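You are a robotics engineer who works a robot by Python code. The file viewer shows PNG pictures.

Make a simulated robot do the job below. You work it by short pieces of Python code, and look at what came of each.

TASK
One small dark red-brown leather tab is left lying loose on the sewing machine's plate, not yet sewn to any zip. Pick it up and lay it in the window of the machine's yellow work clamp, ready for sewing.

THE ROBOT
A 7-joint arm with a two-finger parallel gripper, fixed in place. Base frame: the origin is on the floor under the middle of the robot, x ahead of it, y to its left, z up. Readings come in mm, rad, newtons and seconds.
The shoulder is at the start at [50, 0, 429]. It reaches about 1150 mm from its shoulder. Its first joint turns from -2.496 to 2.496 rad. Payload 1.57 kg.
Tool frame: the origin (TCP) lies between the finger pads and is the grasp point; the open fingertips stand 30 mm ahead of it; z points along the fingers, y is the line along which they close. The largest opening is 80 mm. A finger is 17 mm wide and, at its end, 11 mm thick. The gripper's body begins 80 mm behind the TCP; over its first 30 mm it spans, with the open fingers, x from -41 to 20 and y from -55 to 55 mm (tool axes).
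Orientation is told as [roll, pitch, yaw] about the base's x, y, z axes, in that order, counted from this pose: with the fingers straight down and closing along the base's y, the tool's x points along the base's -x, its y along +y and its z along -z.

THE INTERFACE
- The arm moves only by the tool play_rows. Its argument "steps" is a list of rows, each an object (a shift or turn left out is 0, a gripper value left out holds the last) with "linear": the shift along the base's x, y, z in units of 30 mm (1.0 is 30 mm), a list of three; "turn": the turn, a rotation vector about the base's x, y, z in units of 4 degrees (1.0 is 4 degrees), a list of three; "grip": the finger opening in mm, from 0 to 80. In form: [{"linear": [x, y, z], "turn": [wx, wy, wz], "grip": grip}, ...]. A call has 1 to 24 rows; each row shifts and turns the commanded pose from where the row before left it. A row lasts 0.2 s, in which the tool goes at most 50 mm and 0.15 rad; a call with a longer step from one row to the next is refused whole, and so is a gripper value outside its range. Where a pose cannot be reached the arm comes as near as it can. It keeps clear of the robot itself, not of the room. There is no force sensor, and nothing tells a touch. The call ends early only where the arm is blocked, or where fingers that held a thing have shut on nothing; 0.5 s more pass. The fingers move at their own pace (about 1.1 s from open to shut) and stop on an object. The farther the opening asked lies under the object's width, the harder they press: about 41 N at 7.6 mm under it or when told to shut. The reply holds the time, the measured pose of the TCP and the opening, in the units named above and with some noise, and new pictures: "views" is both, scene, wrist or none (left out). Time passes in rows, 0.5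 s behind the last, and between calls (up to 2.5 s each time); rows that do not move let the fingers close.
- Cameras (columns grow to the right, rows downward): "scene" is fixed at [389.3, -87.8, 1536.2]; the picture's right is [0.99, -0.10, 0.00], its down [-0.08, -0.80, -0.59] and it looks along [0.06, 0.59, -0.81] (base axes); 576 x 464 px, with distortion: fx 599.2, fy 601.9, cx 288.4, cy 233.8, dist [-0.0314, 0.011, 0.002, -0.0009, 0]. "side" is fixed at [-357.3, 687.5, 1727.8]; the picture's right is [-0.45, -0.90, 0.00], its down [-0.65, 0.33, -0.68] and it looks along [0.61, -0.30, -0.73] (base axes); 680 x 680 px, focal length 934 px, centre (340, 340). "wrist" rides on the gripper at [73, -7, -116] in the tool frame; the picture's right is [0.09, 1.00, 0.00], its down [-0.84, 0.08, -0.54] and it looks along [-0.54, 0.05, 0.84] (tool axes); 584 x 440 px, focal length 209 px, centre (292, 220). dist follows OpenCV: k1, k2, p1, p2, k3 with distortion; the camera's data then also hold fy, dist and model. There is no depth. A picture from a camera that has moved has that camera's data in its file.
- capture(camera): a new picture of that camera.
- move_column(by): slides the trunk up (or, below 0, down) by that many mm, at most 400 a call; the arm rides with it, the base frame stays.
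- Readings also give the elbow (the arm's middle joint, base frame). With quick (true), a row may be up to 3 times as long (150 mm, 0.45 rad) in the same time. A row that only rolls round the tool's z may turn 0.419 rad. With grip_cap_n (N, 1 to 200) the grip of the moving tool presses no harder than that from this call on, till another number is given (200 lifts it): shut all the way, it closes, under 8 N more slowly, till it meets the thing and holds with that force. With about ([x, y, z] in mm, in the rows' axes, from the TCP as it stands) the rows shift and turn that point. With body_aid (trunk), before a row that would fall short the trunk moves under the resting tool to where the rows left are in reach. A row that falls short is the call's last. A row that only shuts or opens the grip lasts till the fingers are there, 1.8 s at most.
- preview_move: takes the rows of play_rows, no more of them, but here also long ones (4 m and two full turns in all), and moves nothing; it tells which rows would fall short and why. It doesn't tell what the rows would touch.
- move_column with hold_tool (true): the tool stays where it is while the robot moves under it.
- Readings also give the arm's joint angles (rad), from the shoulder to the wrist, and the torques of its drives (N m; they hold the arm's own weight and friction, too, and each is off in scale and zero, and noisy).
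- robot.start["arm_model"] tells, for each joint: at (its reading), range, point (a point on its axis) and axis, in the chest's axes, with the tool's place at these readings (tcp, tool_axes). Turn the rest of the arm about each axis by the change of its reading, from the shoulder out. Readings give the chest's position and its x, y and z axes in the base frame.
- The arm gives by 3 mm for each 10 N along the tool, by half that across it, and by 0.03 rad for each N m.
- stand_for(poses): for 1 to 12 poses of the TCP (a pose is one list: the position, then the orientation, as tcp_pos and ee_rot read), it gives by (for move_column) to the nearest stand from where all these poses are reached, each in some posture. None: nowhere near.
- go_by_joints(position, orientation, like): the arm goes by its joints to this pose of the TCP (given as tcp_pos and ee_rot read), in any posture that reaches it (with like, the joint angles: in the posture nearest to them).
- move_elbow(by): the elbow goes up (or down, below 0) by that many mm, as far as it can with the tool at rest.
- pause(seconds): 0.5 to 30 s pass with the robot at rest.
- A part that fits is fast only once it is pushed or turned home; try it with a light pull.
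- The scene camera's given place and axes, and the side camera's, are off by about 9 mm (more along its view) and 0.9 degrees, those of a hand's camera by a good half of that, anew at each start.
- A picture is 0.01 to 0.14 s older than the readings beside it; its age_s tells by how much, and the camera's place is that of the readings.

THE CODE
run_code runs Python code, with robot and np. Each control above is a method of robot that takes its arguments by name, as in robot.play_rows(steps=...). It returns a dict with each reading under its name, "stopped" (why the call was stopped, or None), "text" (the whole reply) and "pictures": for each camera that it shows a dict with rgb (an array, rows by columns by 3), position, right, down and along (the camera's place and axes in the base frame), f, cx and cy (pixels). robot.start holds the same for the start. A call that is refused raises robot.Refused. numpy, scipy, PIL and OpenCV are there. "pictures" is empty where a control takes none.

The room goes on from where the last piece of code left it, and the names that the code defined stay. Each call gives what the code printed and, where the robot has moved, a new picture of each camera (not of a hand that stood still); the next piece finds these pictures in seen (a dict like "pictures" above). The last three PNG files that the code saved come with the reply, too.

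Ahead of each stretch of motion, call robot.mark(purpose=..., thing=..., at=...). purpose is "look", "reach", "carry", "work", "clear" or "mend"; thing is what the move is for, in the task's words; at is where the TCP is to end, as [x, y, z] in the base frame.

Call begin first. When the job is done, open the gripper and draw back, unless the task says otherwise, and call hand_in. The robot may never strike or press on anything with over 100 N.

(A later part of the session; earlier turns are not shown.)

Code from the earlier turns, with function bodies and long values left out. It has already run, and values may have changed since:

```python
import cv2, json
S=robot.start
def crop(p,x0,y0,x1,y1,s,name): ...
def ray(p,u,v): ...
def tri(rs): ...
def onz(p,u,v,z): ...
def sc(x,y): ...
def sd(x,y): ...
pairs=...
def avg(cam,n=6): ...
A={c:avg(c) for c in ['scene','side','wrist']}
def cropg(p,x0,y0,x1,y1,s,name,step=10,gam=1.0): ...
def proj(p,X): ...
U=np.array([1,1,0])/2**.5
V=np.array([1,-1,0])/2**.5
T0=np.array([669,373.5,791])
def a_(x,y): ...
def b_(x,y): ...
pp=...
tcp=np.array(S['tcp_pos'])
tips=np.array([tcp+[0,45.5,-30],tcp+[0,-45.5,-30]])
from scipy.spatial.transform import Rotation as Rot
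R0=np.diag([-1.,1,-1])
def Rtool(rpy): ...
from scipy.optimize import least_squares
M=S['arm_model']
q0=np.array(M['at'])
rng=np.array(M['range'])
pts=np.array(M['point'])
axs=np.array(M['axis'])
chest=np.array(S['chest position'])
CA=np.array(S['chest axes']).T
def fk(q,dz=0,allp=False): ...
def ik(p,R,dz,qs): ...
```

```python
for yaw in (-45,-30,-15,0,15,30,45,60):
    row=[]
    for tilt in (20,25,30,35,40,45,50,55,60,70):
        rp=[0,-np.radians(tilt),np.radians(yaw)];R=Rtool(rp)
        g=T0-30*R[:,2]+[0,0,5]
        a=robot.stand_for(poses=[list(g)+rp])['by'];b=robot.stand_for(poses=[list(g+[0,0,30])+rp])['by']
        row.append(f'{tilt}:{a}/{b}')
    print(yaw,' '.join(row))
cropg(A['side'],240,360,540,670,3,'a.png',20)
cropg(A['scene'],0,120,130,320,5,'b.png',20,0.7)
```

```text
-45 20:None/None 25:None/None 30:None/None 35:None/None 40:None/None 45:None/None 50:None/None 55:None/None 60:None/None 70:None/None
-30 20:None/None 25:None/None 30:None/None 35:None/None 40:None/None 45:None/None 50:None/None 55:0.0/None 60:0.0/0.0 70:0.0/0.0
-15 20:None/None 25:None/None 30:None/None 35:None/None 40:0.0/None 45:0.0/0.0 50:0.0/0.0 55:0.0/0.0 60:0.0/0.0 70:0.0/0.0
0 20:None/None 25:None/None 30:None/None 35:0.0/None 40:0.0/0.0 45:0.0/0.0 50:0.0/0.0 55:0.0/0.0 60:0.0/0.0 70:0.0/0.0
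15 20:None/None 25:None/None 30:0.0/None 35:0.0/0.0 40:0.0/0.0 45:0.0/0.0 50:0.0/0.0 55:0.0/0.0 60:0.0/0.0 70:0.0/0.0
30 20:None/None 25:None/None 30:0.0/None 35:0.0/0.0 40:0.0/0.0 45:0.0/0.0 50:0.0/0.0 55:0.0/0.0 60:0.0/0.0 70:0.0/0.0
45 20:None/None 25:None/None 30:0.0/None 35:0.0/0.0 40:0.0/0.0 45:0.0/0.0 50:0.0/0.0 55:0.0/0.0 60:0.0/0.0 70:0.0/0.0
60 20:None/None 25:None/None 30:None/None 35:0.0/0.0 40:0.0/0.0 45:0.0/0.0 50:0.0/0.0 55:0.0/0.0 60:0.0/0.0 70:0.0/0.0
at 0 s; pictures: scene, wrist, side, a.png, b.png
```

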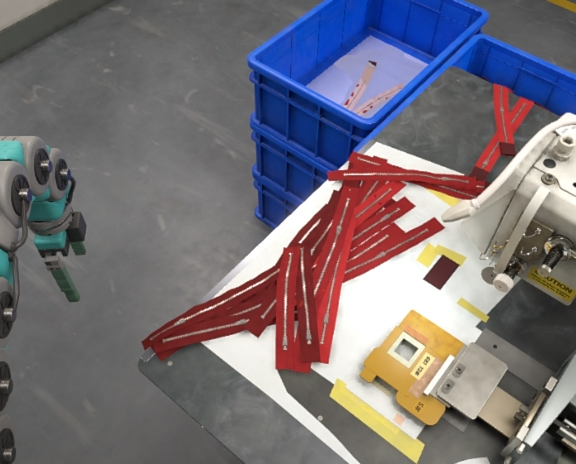

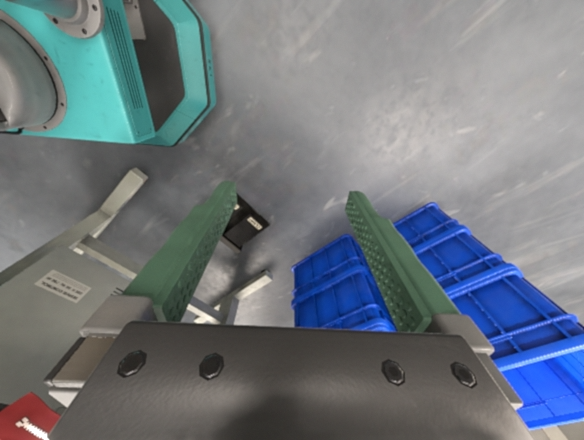

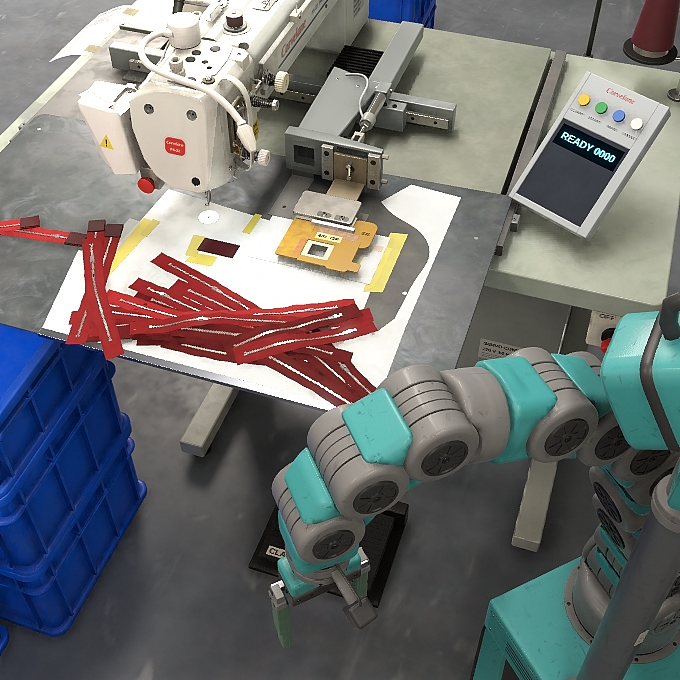

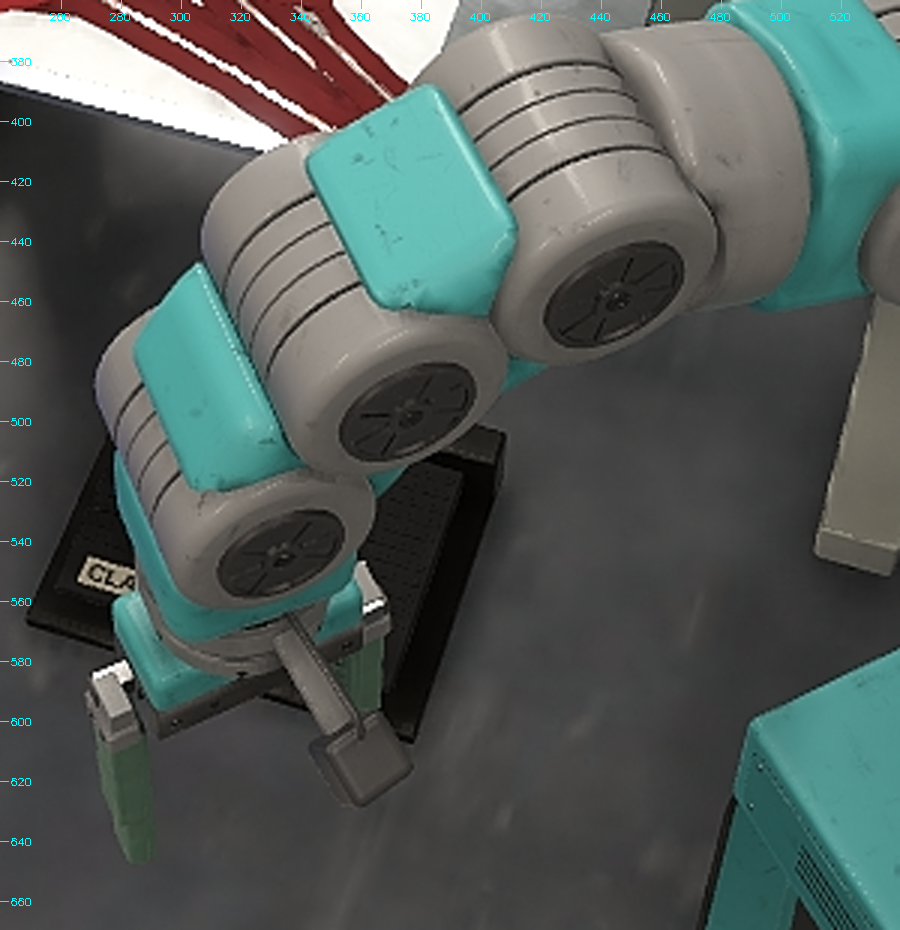

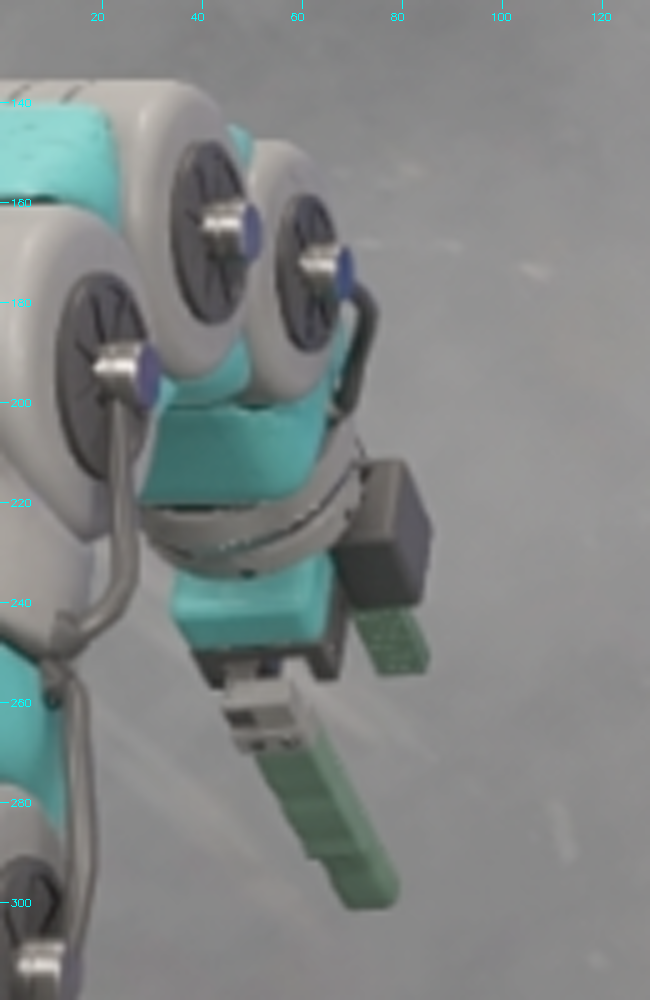

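```python
from scipy.interpolate import CubicSpline
for k,(a,b) in {'guard':((400,866),(690,800)),'wire':((330,790),(625,840)),'gold':((395,760),(635,720))}.items():
    X,e=tri([ray(A['scene'],*a_(*a)),ray(A['side'],*b_(*b))]);print(k,X.round(1),np.round(e,1),'uvz',np.round([(X-T0)@U,(X-T0)@V,X[2]-T0[2]]))
def bez(cps,t):
    c=[np.array(x,float) for x in cps]
    while len(c)>1: c=[a*(1-t)+b*t for a,b in zip(c[:-1],c[1:])]
    return c[0]
def ease(t): return t*t*(3-2*t)
def rows_from(ps,Rs,grips=None):
    out=[]
    for i in range(1,len(ps)):
        r={'linear':[float(x) for x in (ps[i]-ps[i-1])/30],'turn':[float(x) for x in np.degrees(Rot.from_matrix(Rs[i]@Rs[i-1].T).as_rotvec())/4]}
        if grips is not None and grips[i] is not None: r['grip']=float(grips[i])
        out.append(r)
    return out
RG=Rtool([0,-np.pi/4,np.pi/4]);Rs0=Rtool(S['ee_rot'])
tip1=T0-170*U-20*V+[0,0,90];p1=tip1-30*RG[:,2];print(p1)
rv=Rot.from_matrix(RG@Rs0.T).as_rotvec();print(rv)
n=18
ts=[ease(i/n) for i in range(n+1)]
cps=[tcp,[150,490,900],[380,400,925],p1]
rcp=[np.zeros(3),np.array([.62,-.25,.2]),np.array([.55,-.6,.55]),rv]
ps=[bez(cps,t) for t in ts];Rs=[Rot.from_rotvec(bez(rcp,t)).as_matrix()@Rs0 for t in ts]
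gr=[None]*(n+1);gr[6]=48
rows=rows_from(ps,Rs,gr)
print(max(np.linalg.norm(r['linear'])*30 for r in rows),max(np.radians(np.linalg.norm(r['turn'])*4) for r in rows))
print(robot.preview_move(steps=rows)['text'])
q=q0
for p,R in zip(ps,Rs):
    q,e=ik(p,R,0,q);t=p+30*R[:,2];J=fk(q,0,True)[2]
    print(t.round(),'v',round((t-T0)@V),q.round(2),round(e,1),[(round(np.hypot(j[0]-50,j[1])),round(j[2])) for j in J[1:6]])
```

```text
guard [702.9 304.6 888.8] [8.1 8.1] uvz [-25.  73.  98.]
wire [691.7 329.3 889.8] [8.6 8.6] uvz [-15.  47.  99.]
gold [698.6 318.6 921.8] [11.2 11.2] uvz [-18.  60. 131.]
[519.64971157 252.43398282 902.21320344]
[ 0.30973481 -0.74417279  0.74312142]
48.01200018033556 0.10701385890748234
every row is in reach
[ 99. 483. 707.] v -481 [-1.53  0.11  0.03  0.25 -0.07  0.61  1.49] 0.0 [(22, 656), (68, 792), (247, 1003), (316, 1021), (486, 952)]
[100. 484. 711.] v -480 [-1.53  0.1   0.03  0.25 -0.07  0.6   1.49] 0.0 [(22, 656), (66, 793), (243, 1006), (312, 1024), (483, 956)]
[105. 485. 723.] v -478 [-1.53  0.09  0.03  0.25 -0.08  0.59  1.47] 0.0 [(22, 656), (62, 794), (232, 1012), (301, 1032), (473, 968)]
[115. 487. 741.] v -472 [-1.52  0.08  0.03  0.26 -0.1   0.58  1.44] 0.0 [(22, 656), (56, 795), (217, 1021), (285, 1042), (459, 984)]
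[129. 487. 763.] v -462 [-1.51  0.06  0.03  0.26 -0.13  0.57  1.38] 0.0 [(22, 656), (49, 797), (198, 1030), (266, 1054), (441, 1002)]
[149. 485. 786.] v -447 [-1.5   0.04  0.03  0.27 -0.16  0.55  1.32] 0.0 [(22, 656), (41, 798), (177, 1039), (244, 1065), (421, 1019)]
[175. 480. 810.] v -425 [-1.47  0.03  0.04  0.27 -0.2   0.53  1.23] 0.0 [(22, 656), (34, 799), (157, 1047), (223, 1075), (401, 1035)]
[207. 471. 831.] v -396 [-1.44  0.01  0.05  0.28 -0.25  0.51  1.12] 0.0 [(22, 656), (26, 799), (138, 1052), (203, 1083), (383, 1047)]
[244. 458. 850.] v -360 [-1.4  -0.01  0.07  0.28 -0.3   0.49  0.99] 0.0 [(22, 656), (20, 799), (124, 1056), (187, 1088), (367, 1057)]
[285. 441. 865.] v -319 [-1.35 -0.02  0.1   0.28 -0.35  0.48  0.85] 0.0 [(22, 656), (15, 799), (116, 1056), (176, 1090), (356, 1064)]
[327. 420. 876.] v -275 [-1.31 -0.03  0.13  0.28 -0.41  0.47  0.7 ] 0.0 [(22, 656), (11, 799), (116, 1055), (173, 1090), (351, 1067)]
[369. 397. 883.] v -228 [-1.26 -0.04  0.17  0.28 -0.46  0.46  0.54] 0.0 [(22, 656), (8, 799), (122, 1051), (175, 1087), (350, 1069)]
[409. 371. 887.] v -182 [-1.21 -0.04  0.2   0.27 -0.51  0.46  0.39] 0.0 [(22, 656), (6, 798), (131, 1045), (182, 1083), (354, 1068)]
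[445. 346. 888.] v -138 [-1.16 -0.04  0.24  0.27 -0.56  0.46  0.25] 0.0 [(23, 656), (5, 798), (142, 1038), (192, 1077), (362, 1066)]
[476. 321. 887.] v -99 [-1.12 -0.04  0.26  0.26 -0.59  0.46  0.12] 0.0 [(23, 656), (5, 798), (153, 1032), (202, 1072), (370, 1063)]
[501. 300. 885.] v -67 [-1.09 -0.04  0.28  0.25 -0.62  0.46  0.01] 0.0 [(23, 656), (5, 798), (161, 1026), (210, 1067), (378, 1060)]
[520. 283. 883.] v -41 [-1.07 -0.04  0.3   0.24 -0.65  0.46 -0.07] 0.0 [(23, 656), (6, 798), (168, 1022), (217, 1063), (384, 1057)]
[531. 271. 882.] v -26 [-1.05 -0.04  0.31  0.24 -0.66  0.47 -0.12] 0.0 [(23, 656), (6, 798), (172, 1019), (221, 1060), (388, 1055)]
[535. 267. 881.] v -20 [-1.05 -0.04  0.31  0.24 -0.66  0.47 -0.13] 0.0 [(23, 656), (6, 798), (173, 1018), (223, 1059), (390, 1054)]
at 0 s; pictures: scene, wrist, side
```

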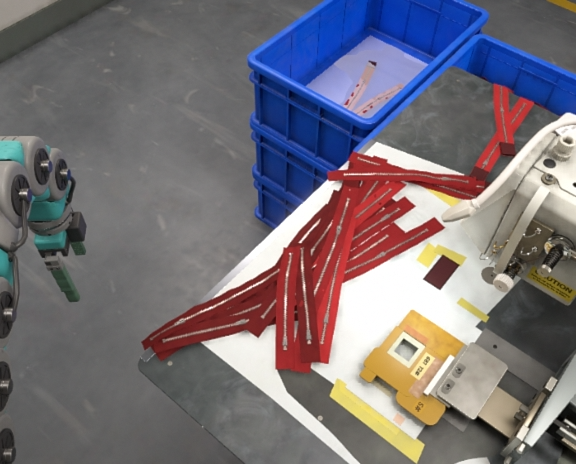

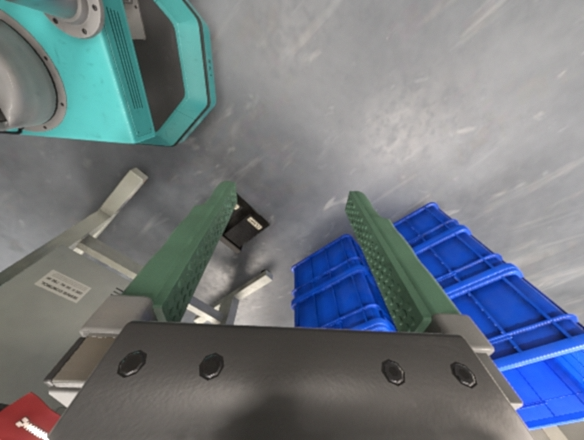

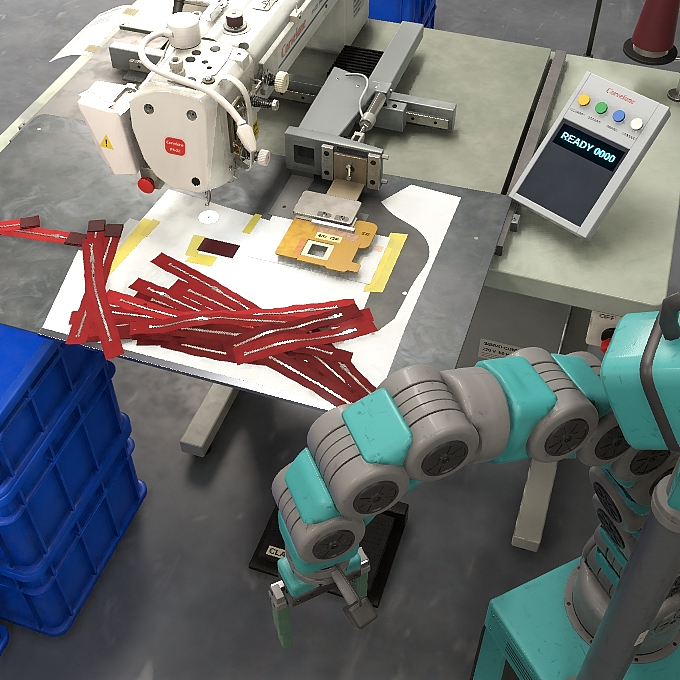

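```python
robot.mark(purpose='reach',thing='loose leather tab',at=[float(x) for x in (T0-30*RG[:,2]-8.5*RG[:,0])])
r=robot.play_rows(steps=rows);print(r['text'])
cmd_p,cmd_R=p1.copy(),RG.copy()
r1=r
B={c:avg(c) for c in ['scene','side','wrist']}
cropg(B['wrist'],140,20,460,330,3.5,'a.png',20)
```

```text
time: 4.8
tcp_pos: [520.9, 250.9, 904.2]
ee_rot: [0.001, -0.786, 0.782]
gripper_width: 48.0
joint angles: [-1.237, -0.072, 0.367, 0.269, -0.932, 0.449, 0.059]
joint torques: [-0.88, -5.95, -8.78, -2.86, 0.04, -0.67, 0.08]
elbow: [239.9, -44.8, 1000.4]
joints allow a turn about the tool's z of: [3.491, -3.316]
trunk travel left (down, up): [-149.0, 61.0]
chest position: [-0.1, 0.7, 512.5]
chest axes: [[1.0, 0.0, -0.0009], [0.0, 1.0, -0.0011], [0.0009, 0.0011, 1.0]]
at 5 s; pictures: scene, wrist, side, a.png
```

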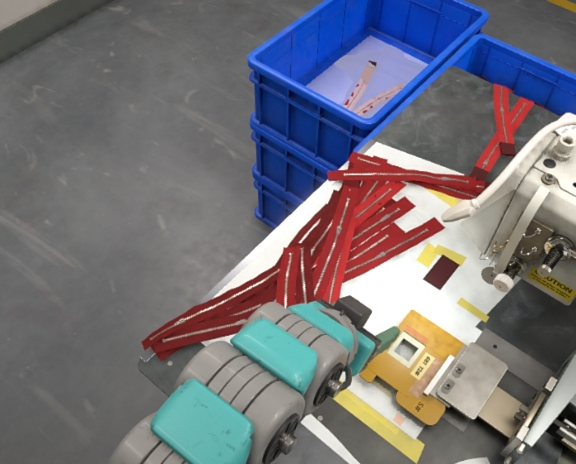

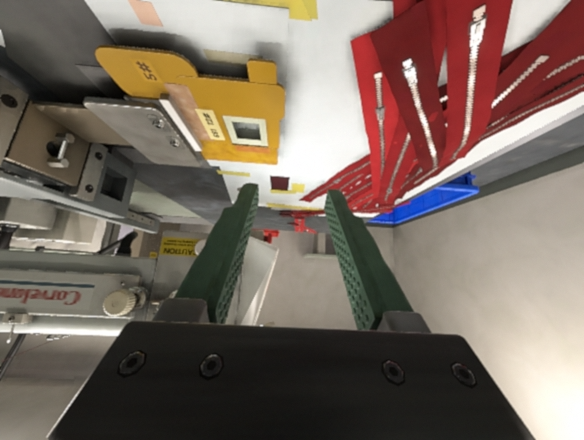

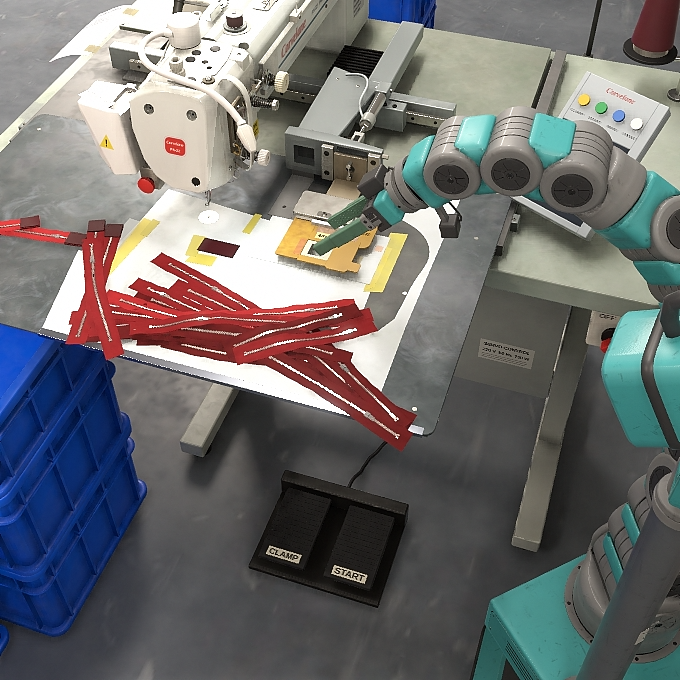

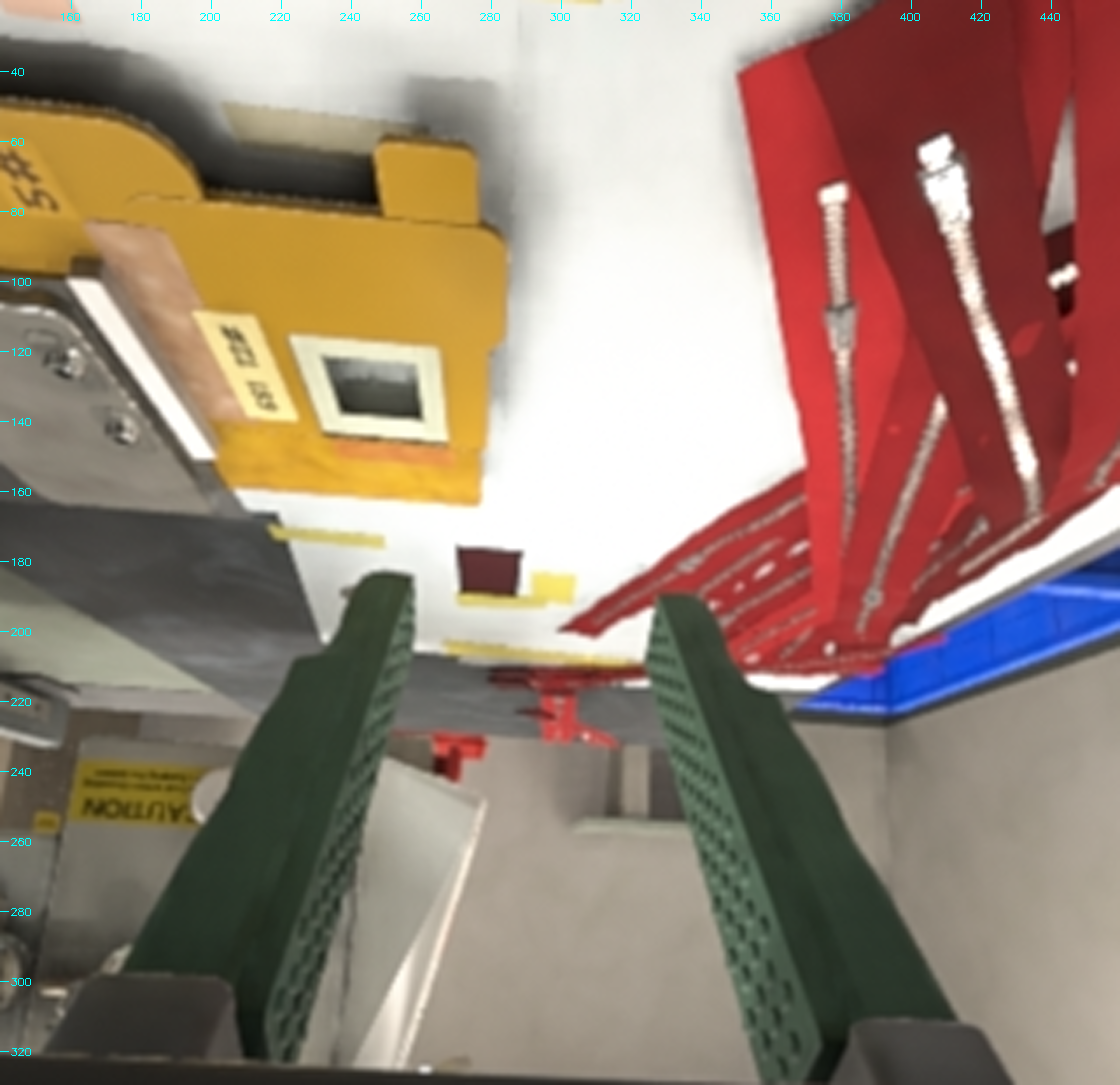

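```python
cropg(B['side'],295,155,415,275,9,'a.png',10)
cropg(B['scene'],320,285,430,395,9,'b.png',10,0.8)
cropg(B['wrist'],190,100,350,220,7,'c.png',10)
Rm=Rtool(r1['ee_rot']);pm=np.array(r1['tcp_pos'])
def tool2base(r,x): return np.array(r['tcp_pos'])+np.atleast_2d(x)@Rtool(r['ee_rot']).T
cs=np.array([[sx*8.5,sy*y,30] for sy in (1,-1) for y in (24,35) for sx in (1,-1)])
for c in B: print(c,np.c_[cs,proj(B[c],tool2base(r1,cs))].round(1))
```

```text
scene [[  8.5  24.   30.  358.5 302.8]
 [ -8.5  24.   30.  365.  291.5]
 [  8.5  35.   30.  351.5 298. ]
 [ -8.5  35.   30.  357.9 286.7]
 [  8.5 -24.   30.  390.3 324.5]
 [ -8.5 -24.   30.  397.1 313.1]
 [  8.5 -35.   30.  397.8 329.7]
 [ -8.5 -35.   30.  404.7 318.2]]
side [[  8.5  24.   30.  323.1 250.2]
 [ -8.5  24.   30.  314.7 241.7]
 [  8.5  35.   30.  320.4 255.3]
 [ -8.5  35.   30.  311.9 246.8]
 [  8.5 -24.   30.  334.5 228.7]
 [ -8.5 -24.   30.  326.3 220.2]
 [  8.5 -35.   30.  337.  223.9]
 [ -8.5 -35.   30.  328.9 215.5]]
wrist [[  8.5  24.   30.  322.8 190.7]
 [ -8.5  24.   30.  319.1 210.1]
 [  8.5  35.   30.  337.1 191.9]
 [ -8.5  35.   30.  332.7 211.2]
 [  8.5 -24.   30.  259.  185.2]
 [ -8.5 -24.   30.  258.8 205.2]
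 [  8.5 -35.   30.  244.1 183.9]
 [ -8.5 -35.   30.  244.8 204.1]]
at 5 s; pictures: a.png, b.png, c.png
```

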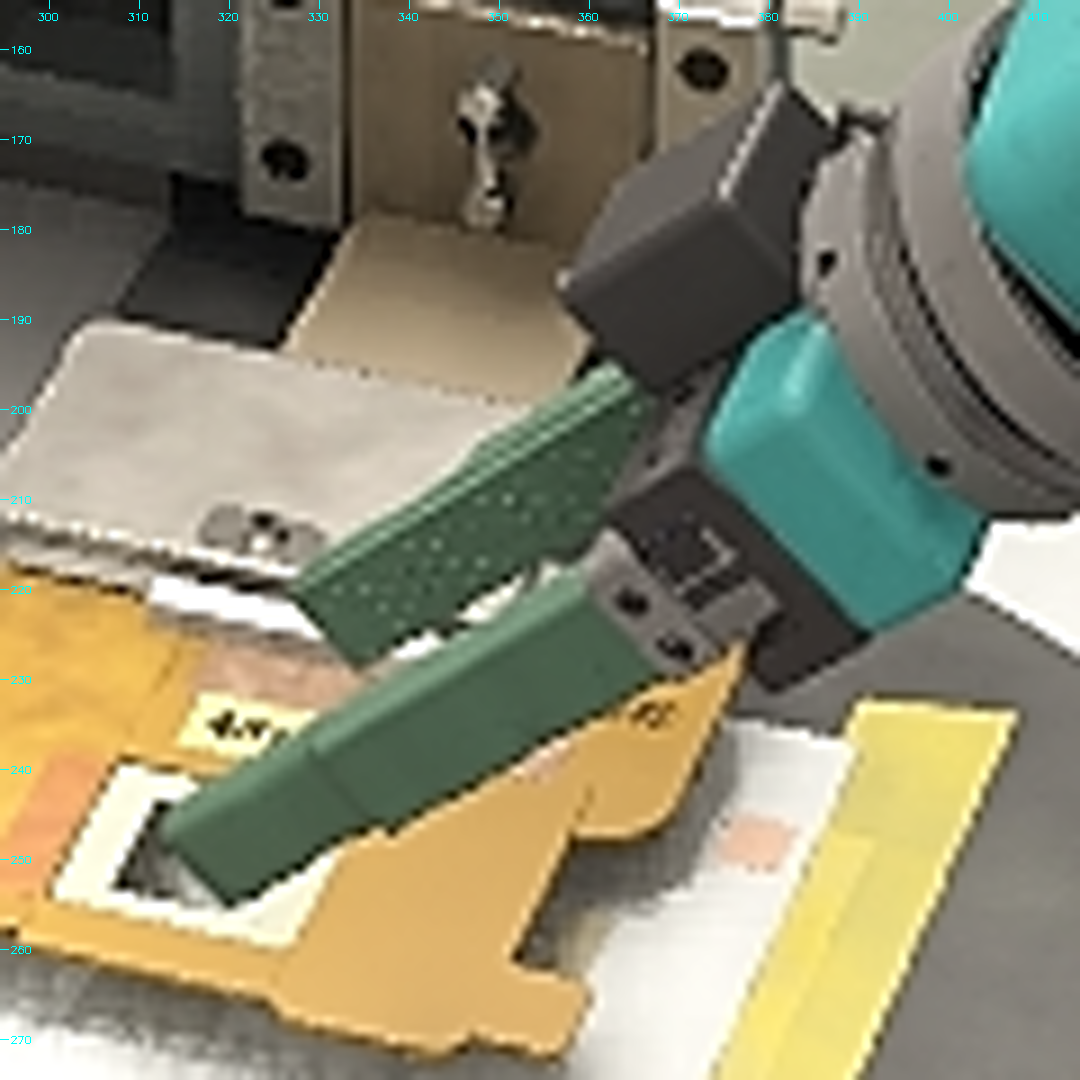

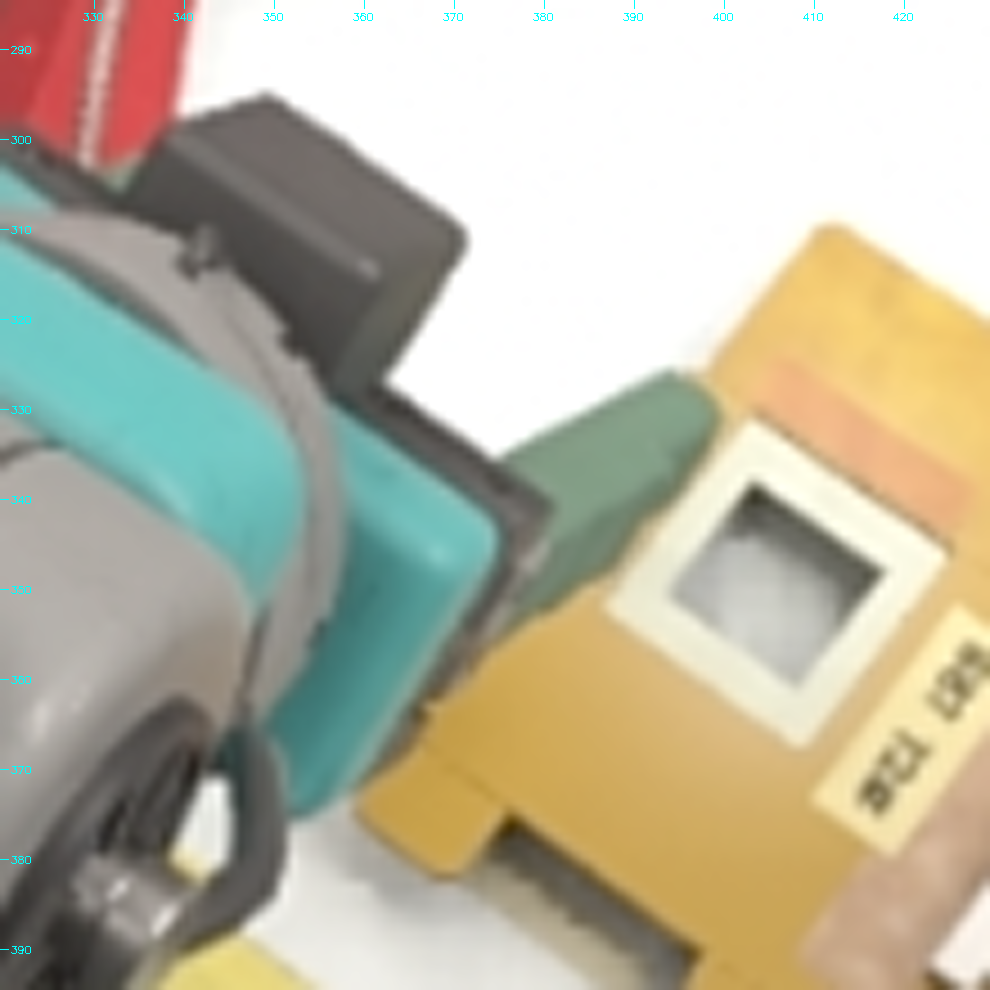

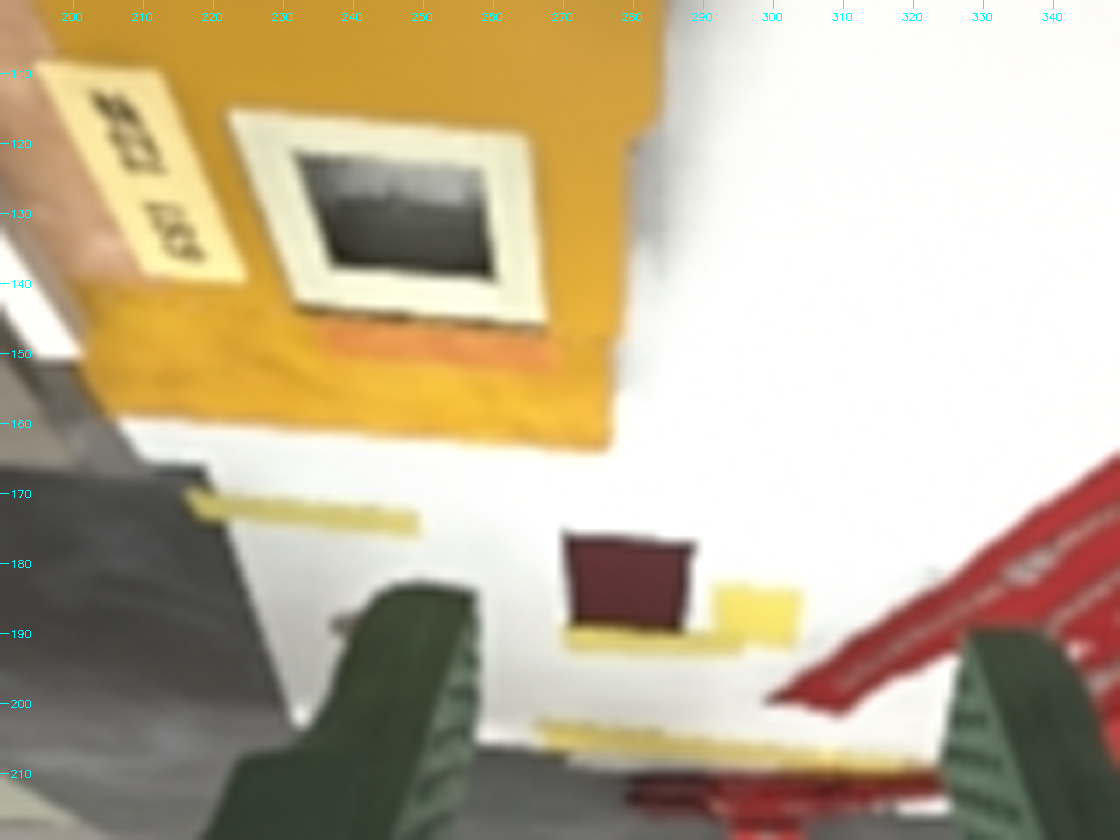

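```python
def cv_(x0,y0,s): return lambda x,y:(x0+(x+.5)/s-.5,y0+(y+.5)/s-.5)
wc=cv_(190,100,7);sa=cv_(295,155,9);sb=cv_(320,285,9);s8=cv_(355,305,8)
obs=[] # (view, point, uv, sigma)
views={'scene':(A['scene'],'scene'),'side':(A['side'],'side'),'w0':(A['wrist'],'wrist'),'w1':(B['wrist'],'wrist')}
for k,(a,b) in pairs.items():
    if k.startswith('tape'): continue
    obs+= [('scene',k,sc(*a),.5),('side',k,sd(*b),.5)]
for k,(a,b) in pp.items():
    s=1 if k in('screw','tube','hole') else 3
    obs+= [('scene',k+'_h',a_(*a),s),('side',k+'_h',b_(*b),s)]
for k,xy in {'tab1':(686,634),'tab2':(571,627),'tab3':(562,531),'tab4':(696,541),'w1':(497,282),'w2':(331,267),'w3':(292,149),'w4':(484,166),'f1':(549,326),'f2':(295,303),'f3':(227,109),'f4':(528,133),'ycorner':(612,452),'l1':(248,284),'l2':(143,276),'l3':(36,61),'l4':(161,71),'ta':(418,536),'tb':(418,511)}.items():
    obs.append(('w1',k,wc(*xy),.5))
for k,(a,b) in {'l1':((571,376),(672,341)),'l2':((642,425),(686,309)),'l3':((513,601),(813,335)),'l4':((441,549),(799,367))}.items():
    obs+= [('scene',k,s8(*a),.5),('side',k,sd(*b),.7)]
obs+=[('scene','ta',sc(535,412),.5),('scene','tb',sc(558,388),.5)]
obs=[o for o in obs if not(o[0]=='scene' and o[1] in('ta','tb'))]+[('scene','tb',sc(535,412),.5),('scene','ta',sc(558,388),.5),('side','ta',sd(313,311),.5),('side','tb',sd(345,319),.5)]
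# finger points: (view, reading, tool xyz, uv, sigma)
fobs=[('side',r1,[8.5,-24,30],sa(357,668),.8),('side',r1,[-8.5,-24,30],sa(285,592),.8),('side',r1,[8,34,30],sa(228,908),1),('side',r1,[-8,33,30],sa(157,832),1),
('scene',r1,[-8.5,-24,30],sb(675,368),1),('scene',S,[0,-51,30],(73.8,301.3),1.5),('scene',S,[0,40,30],(80,254.4),1.5),('side',S,[0,50,30],(286,646),2.5),
('w1',r1,[8.5,-25,30],(257.7,184),1),('w1',r1,[8.5,25,30],(327.7,189.3),1),('w0',S,[8.5,-41,30],(235.5,181.5),1),('w0',S,[8.5,41,30],(349.5,190.5),1)]
def corr(p,c):
    Rc=np.array([p['right'],p['down'],p['along']]).T
    u_,_,vt=np.linalg.svd(Rc);Rc=u_@vt
    q=dict(p);q['position']=p['position']+Rc@c[:3];Rn=Rc@Rot.from_rotvec(np.radians(c[3:])).as_matrix()
    q['right'],q['down'],q['along']=Rn.T;return q
ci={'scene':0,'side':1,'wrist':2}
def BA(flat=()):
    names=sorted({o[1] for o in obs})
    X0=[tri([ray(views[o[0]][0],*o[2]) for o in obs if o[1]==n])[0] for n in names]
    sig=np.array([[5,5,9,.55,.55,.55]]*2+[[3,3,5,.3,.3,.3]])
    def f(x):
        C=x[:18].reshape(3,6);X=dict(zip(names,x[18:].reshape(-1,3)))
        cv={k:corr(p,C[ci[c]]) for k,(p,c) in views.items()}
        r=[(C/sig).ravel()]
        for k in views:
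            oo=[o for o in obs if o[0]==k]
            if oo: r.append(((proj(cv[k],np.array([X[o[1]] for o in oo]))-np.array([o[2] for o in oo]))/np.array([[o[3]] for o in oo])).ravel())
        for v,rd,t,uv,s in fobs: r.append((proj(cv[v],tool2base(rd,t))[0]-uv)/s)
        for grp,s in flat:
            z=np.array([X[n][2] for n in grp]);r.append((z-z.mean())/s)
        return np.concatenate(r)
    s=least_squares(f,np.r_[np.zeros(18),np.ravel(X0)],loss='soft_l1')
    cov=np.linalg.inv(s.jac.T@s.jac);sd_=np.sqrt(np.diag(cov))[18:].reshape(-1,3)
    return s.x[:18].reshape(3,6),dict(zip(names,s.x[18:].reshape(-1,3))),dict(zip(names,sd_)),s
flat=[(['needlehole','pink','ta','tb'],.4),(['tab1','tab2','tab3','tab4'],.3)]
C,X,SD,s=BA(flat);print(C.round(2),np.sqrt(np.mean(s.fun**2)))
def uvz(x): return np.array([(x-T0)@U,(x-T0)@V,x[2]-T0[2]])
for k in X: print(k,X[k].round(1),uvz(X[k]).round(1),SD[k].round(1))
cs_,cd_=corr(A['scene'],C[0]),corr(A['side'],C[1])
for a,b in (((170,125),(718,205)),((268,92),(558,285)),((380,268),(780,80))):
    x,e=tri([ray(cs_,*sb(*a)),ray(cd_,*sa(*b))]);print('box',((x-pm)@Rm).round(),np.round(e,1))
```

```text
[[-3.89 -5.04 -5.39  0.61  0.37 -0.78]
 [-2.32 -0.38  5.03  0.04  0.11  0.04]
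 [-0.96 -1.    8.82 -0.02  0.22  0.18]] 0.4284974302101069
f1 [586.4 281.6 814.2] [-123.4    6.6   23.2] [1.1 0.8 1.1]
f2 [611.7 256.3 814.4] [-123.4   42.4   23.4] [1.3 0.9 1.2]
f3 [582.7 228.  815.2] [-163.9   41.8   24.2] [1.1 0.8 1.1]
f4 [558.1 252.4 814.5] [-164.1    7.2   23.5] [1.1 0.8 1.1]
facebot_h [669.9 383.8 909.3] [  7.9  -6.7 118.3] [4.7 3.6 5.5]
hole [709.8 252.6 804.7] [-56.6 114.4  13.7] [1.6 1.  1.5]
hole_h [ 739.7  365.7 1042.3] [ 44.5  55.5 251.3] [2.1 1.6 2.1]
knob_h [692.9 280.5 916. ] [-48.8  82.7 125. ] [4.6 3.3 5.5]
l1 [610.2 247.8 816.3] [-130.5   47.4   25.3] [1.2 0.8 1.2]
l2 [620.1 237.8 816.7] [-130.6   61.4   25.7] [1.3 0.9 1.2]
l3 [592.  210.  816.1] [-170.1   61.1   25.1] [1.2 0.8 1.2]
l4 [582.2 219.7 815.8] [-170.1   47.4   24.8] [1.1 0.8 1.2]
lampcollar_h [ 647.2  332.2 1017.9] [-44.6  13.8 226.9] [4.1 3.3 4.6]
lamptip_h [614.5 331.2 993.3] [-68.5  -8.7 202.3] [3.9 3.2 4.7]
needlehole [740.7 366.5 802.5] [45.8 55.7 11.5] [1.7 1.2 1.1]
pink [559.  166.1 802.5] [-224.5   68.9   11.5] [1.  0.9 1.1]
screw_h [ 730.8  344.5 1042.7] [ 23.2  64.2 251.7] [2.  1.5 2.1]
seambot_h [691.7 338.7 901.8] [ -8.6  40.6 110.8] [4.8 3.5 5.6]
spring_h [713.5 253.7 985.3] [-53.3 116.2 194.3] [4.4 3.2 5.1]
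ta [685.2 333.  802.5] [-17.2  40.1  11.5] [1.4 1.  1.1]
tab1 [676.3 409.2 802.9] [ 30.4 -20.   11.9] [1.5 1.1 1.1]
tab2 [697.5 388.9 802.9] [31.   9.2 11.9] [1.5 1.1 1.1]
tab3 [657.1 348.3 803. ] [-26.2   9.4  12. ] [1.3 1.  1.1]
tab4 [636.3 368.4 803. ] [-26.7 -19.5  12. ] [1.2 1.  1.1]
tb [676.5 325.9 802.4] [-28.4  39.   11.4] [1.4 1.  1.1]
tube_h [ 757.5  378.3 1066.5] [ 66.   59.2 275.5] [2.1 1.6 2.1]
w1 [585.5 271.4 813.3] [-131.2   13.2   22.3] [1.  0.8 1. ]
w2 [601.3 254.9 813.7] [-131.8   36.    22.7] [1.1 0.8 1.1]
w3 [584.1 237.7 813.9] [-156.1   36.    22.9] [1.1 0.8 1.1]
w4 [567.9 254.1 813.4] [-155.9   13.    22.4] [1.  0.8 1.1]
ycorner [605.6 313.6 815. ] [-87.2  -2.4  24. ] [1.1 0.8 1. ]
box [ -38.   15. -112.] [0.2 0.2]
box [-40.  15. -81.] [0.8 0.8]
box [ -39.  -14. -112.] [0.1 0.1]
at 5 s; pictures: none, as the robot has not moved
```

```python
TC=np.mean([X[f'tab{i}'] for i in (1,2,3,4)],0);print(TC)
low=np.array([8.5,0,30])
pg=np.r_[TC[:2],802.5]-RG@low
p2=pg-18*U+[0,0,20]
n=9;ts=[ease(i/n) for i in range(n+1)]
ps=[bez([cmd_p,p2-45*U+[0,0,35],p2],t) for t in ts]
rows=rows_from(ps,[RG]*(n+1))
pv=robot.preview_move(steps=rows+[{'linear':list((pg-p2)/30)}]);print(pv['text'])
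if 'every row' in pv['text']:
    robot.mark(purpose='reach',thing='loose leather tab',at=[float(x) for x in pg])
    r2=robot.play_rows(steps=rows);print(r2['text']);cmd_p=p2.copy();print(cmd_p)
    D={c:avg(c) for c in ['scene','side','wrist']}
    cropg(D['wrist'],200,130,380,250,6,'a.png',10)
    cropg(D['wrist'],100,0,340,150,5,'b.png',10)
    cropg(D['side'],170,110,370,290,5,'c.png',10)
```

```text
[666.78488429 378.7096203  802.93923493]
every row is in reach
time: 7.1
tcp_pos: [644.0, 354.4, 850.1]
ee_rot: [0.001, -0.786, 0.782]
gripper_width: 48.0
joint angles: [-1.456, 0.105, 0.435, 0.066, -0.749, 0.454, -0.312]
joint torques: [0.49, -8.45, -12.54, -3.62, 0.34, -0.72, 0.06]
elbow: [314.7, 118.5, 953.6]
joints allow a turn about the tool's z of: [3.491, -2.618]
trunk travel left (down, up): [-149.0, 61.0]
chest position: [1.1, 0.4, 513.3]
chest axes: [[1.0, 0.0, -0.0015], [0.0, 1.0, -0.0021], [0.0015, 0.0021, 1.0]]
[643.30696223 355.23169824 849.72361108]
at 7 s; pictures: scene, wrist, side, a.png, b.png, c.png
```

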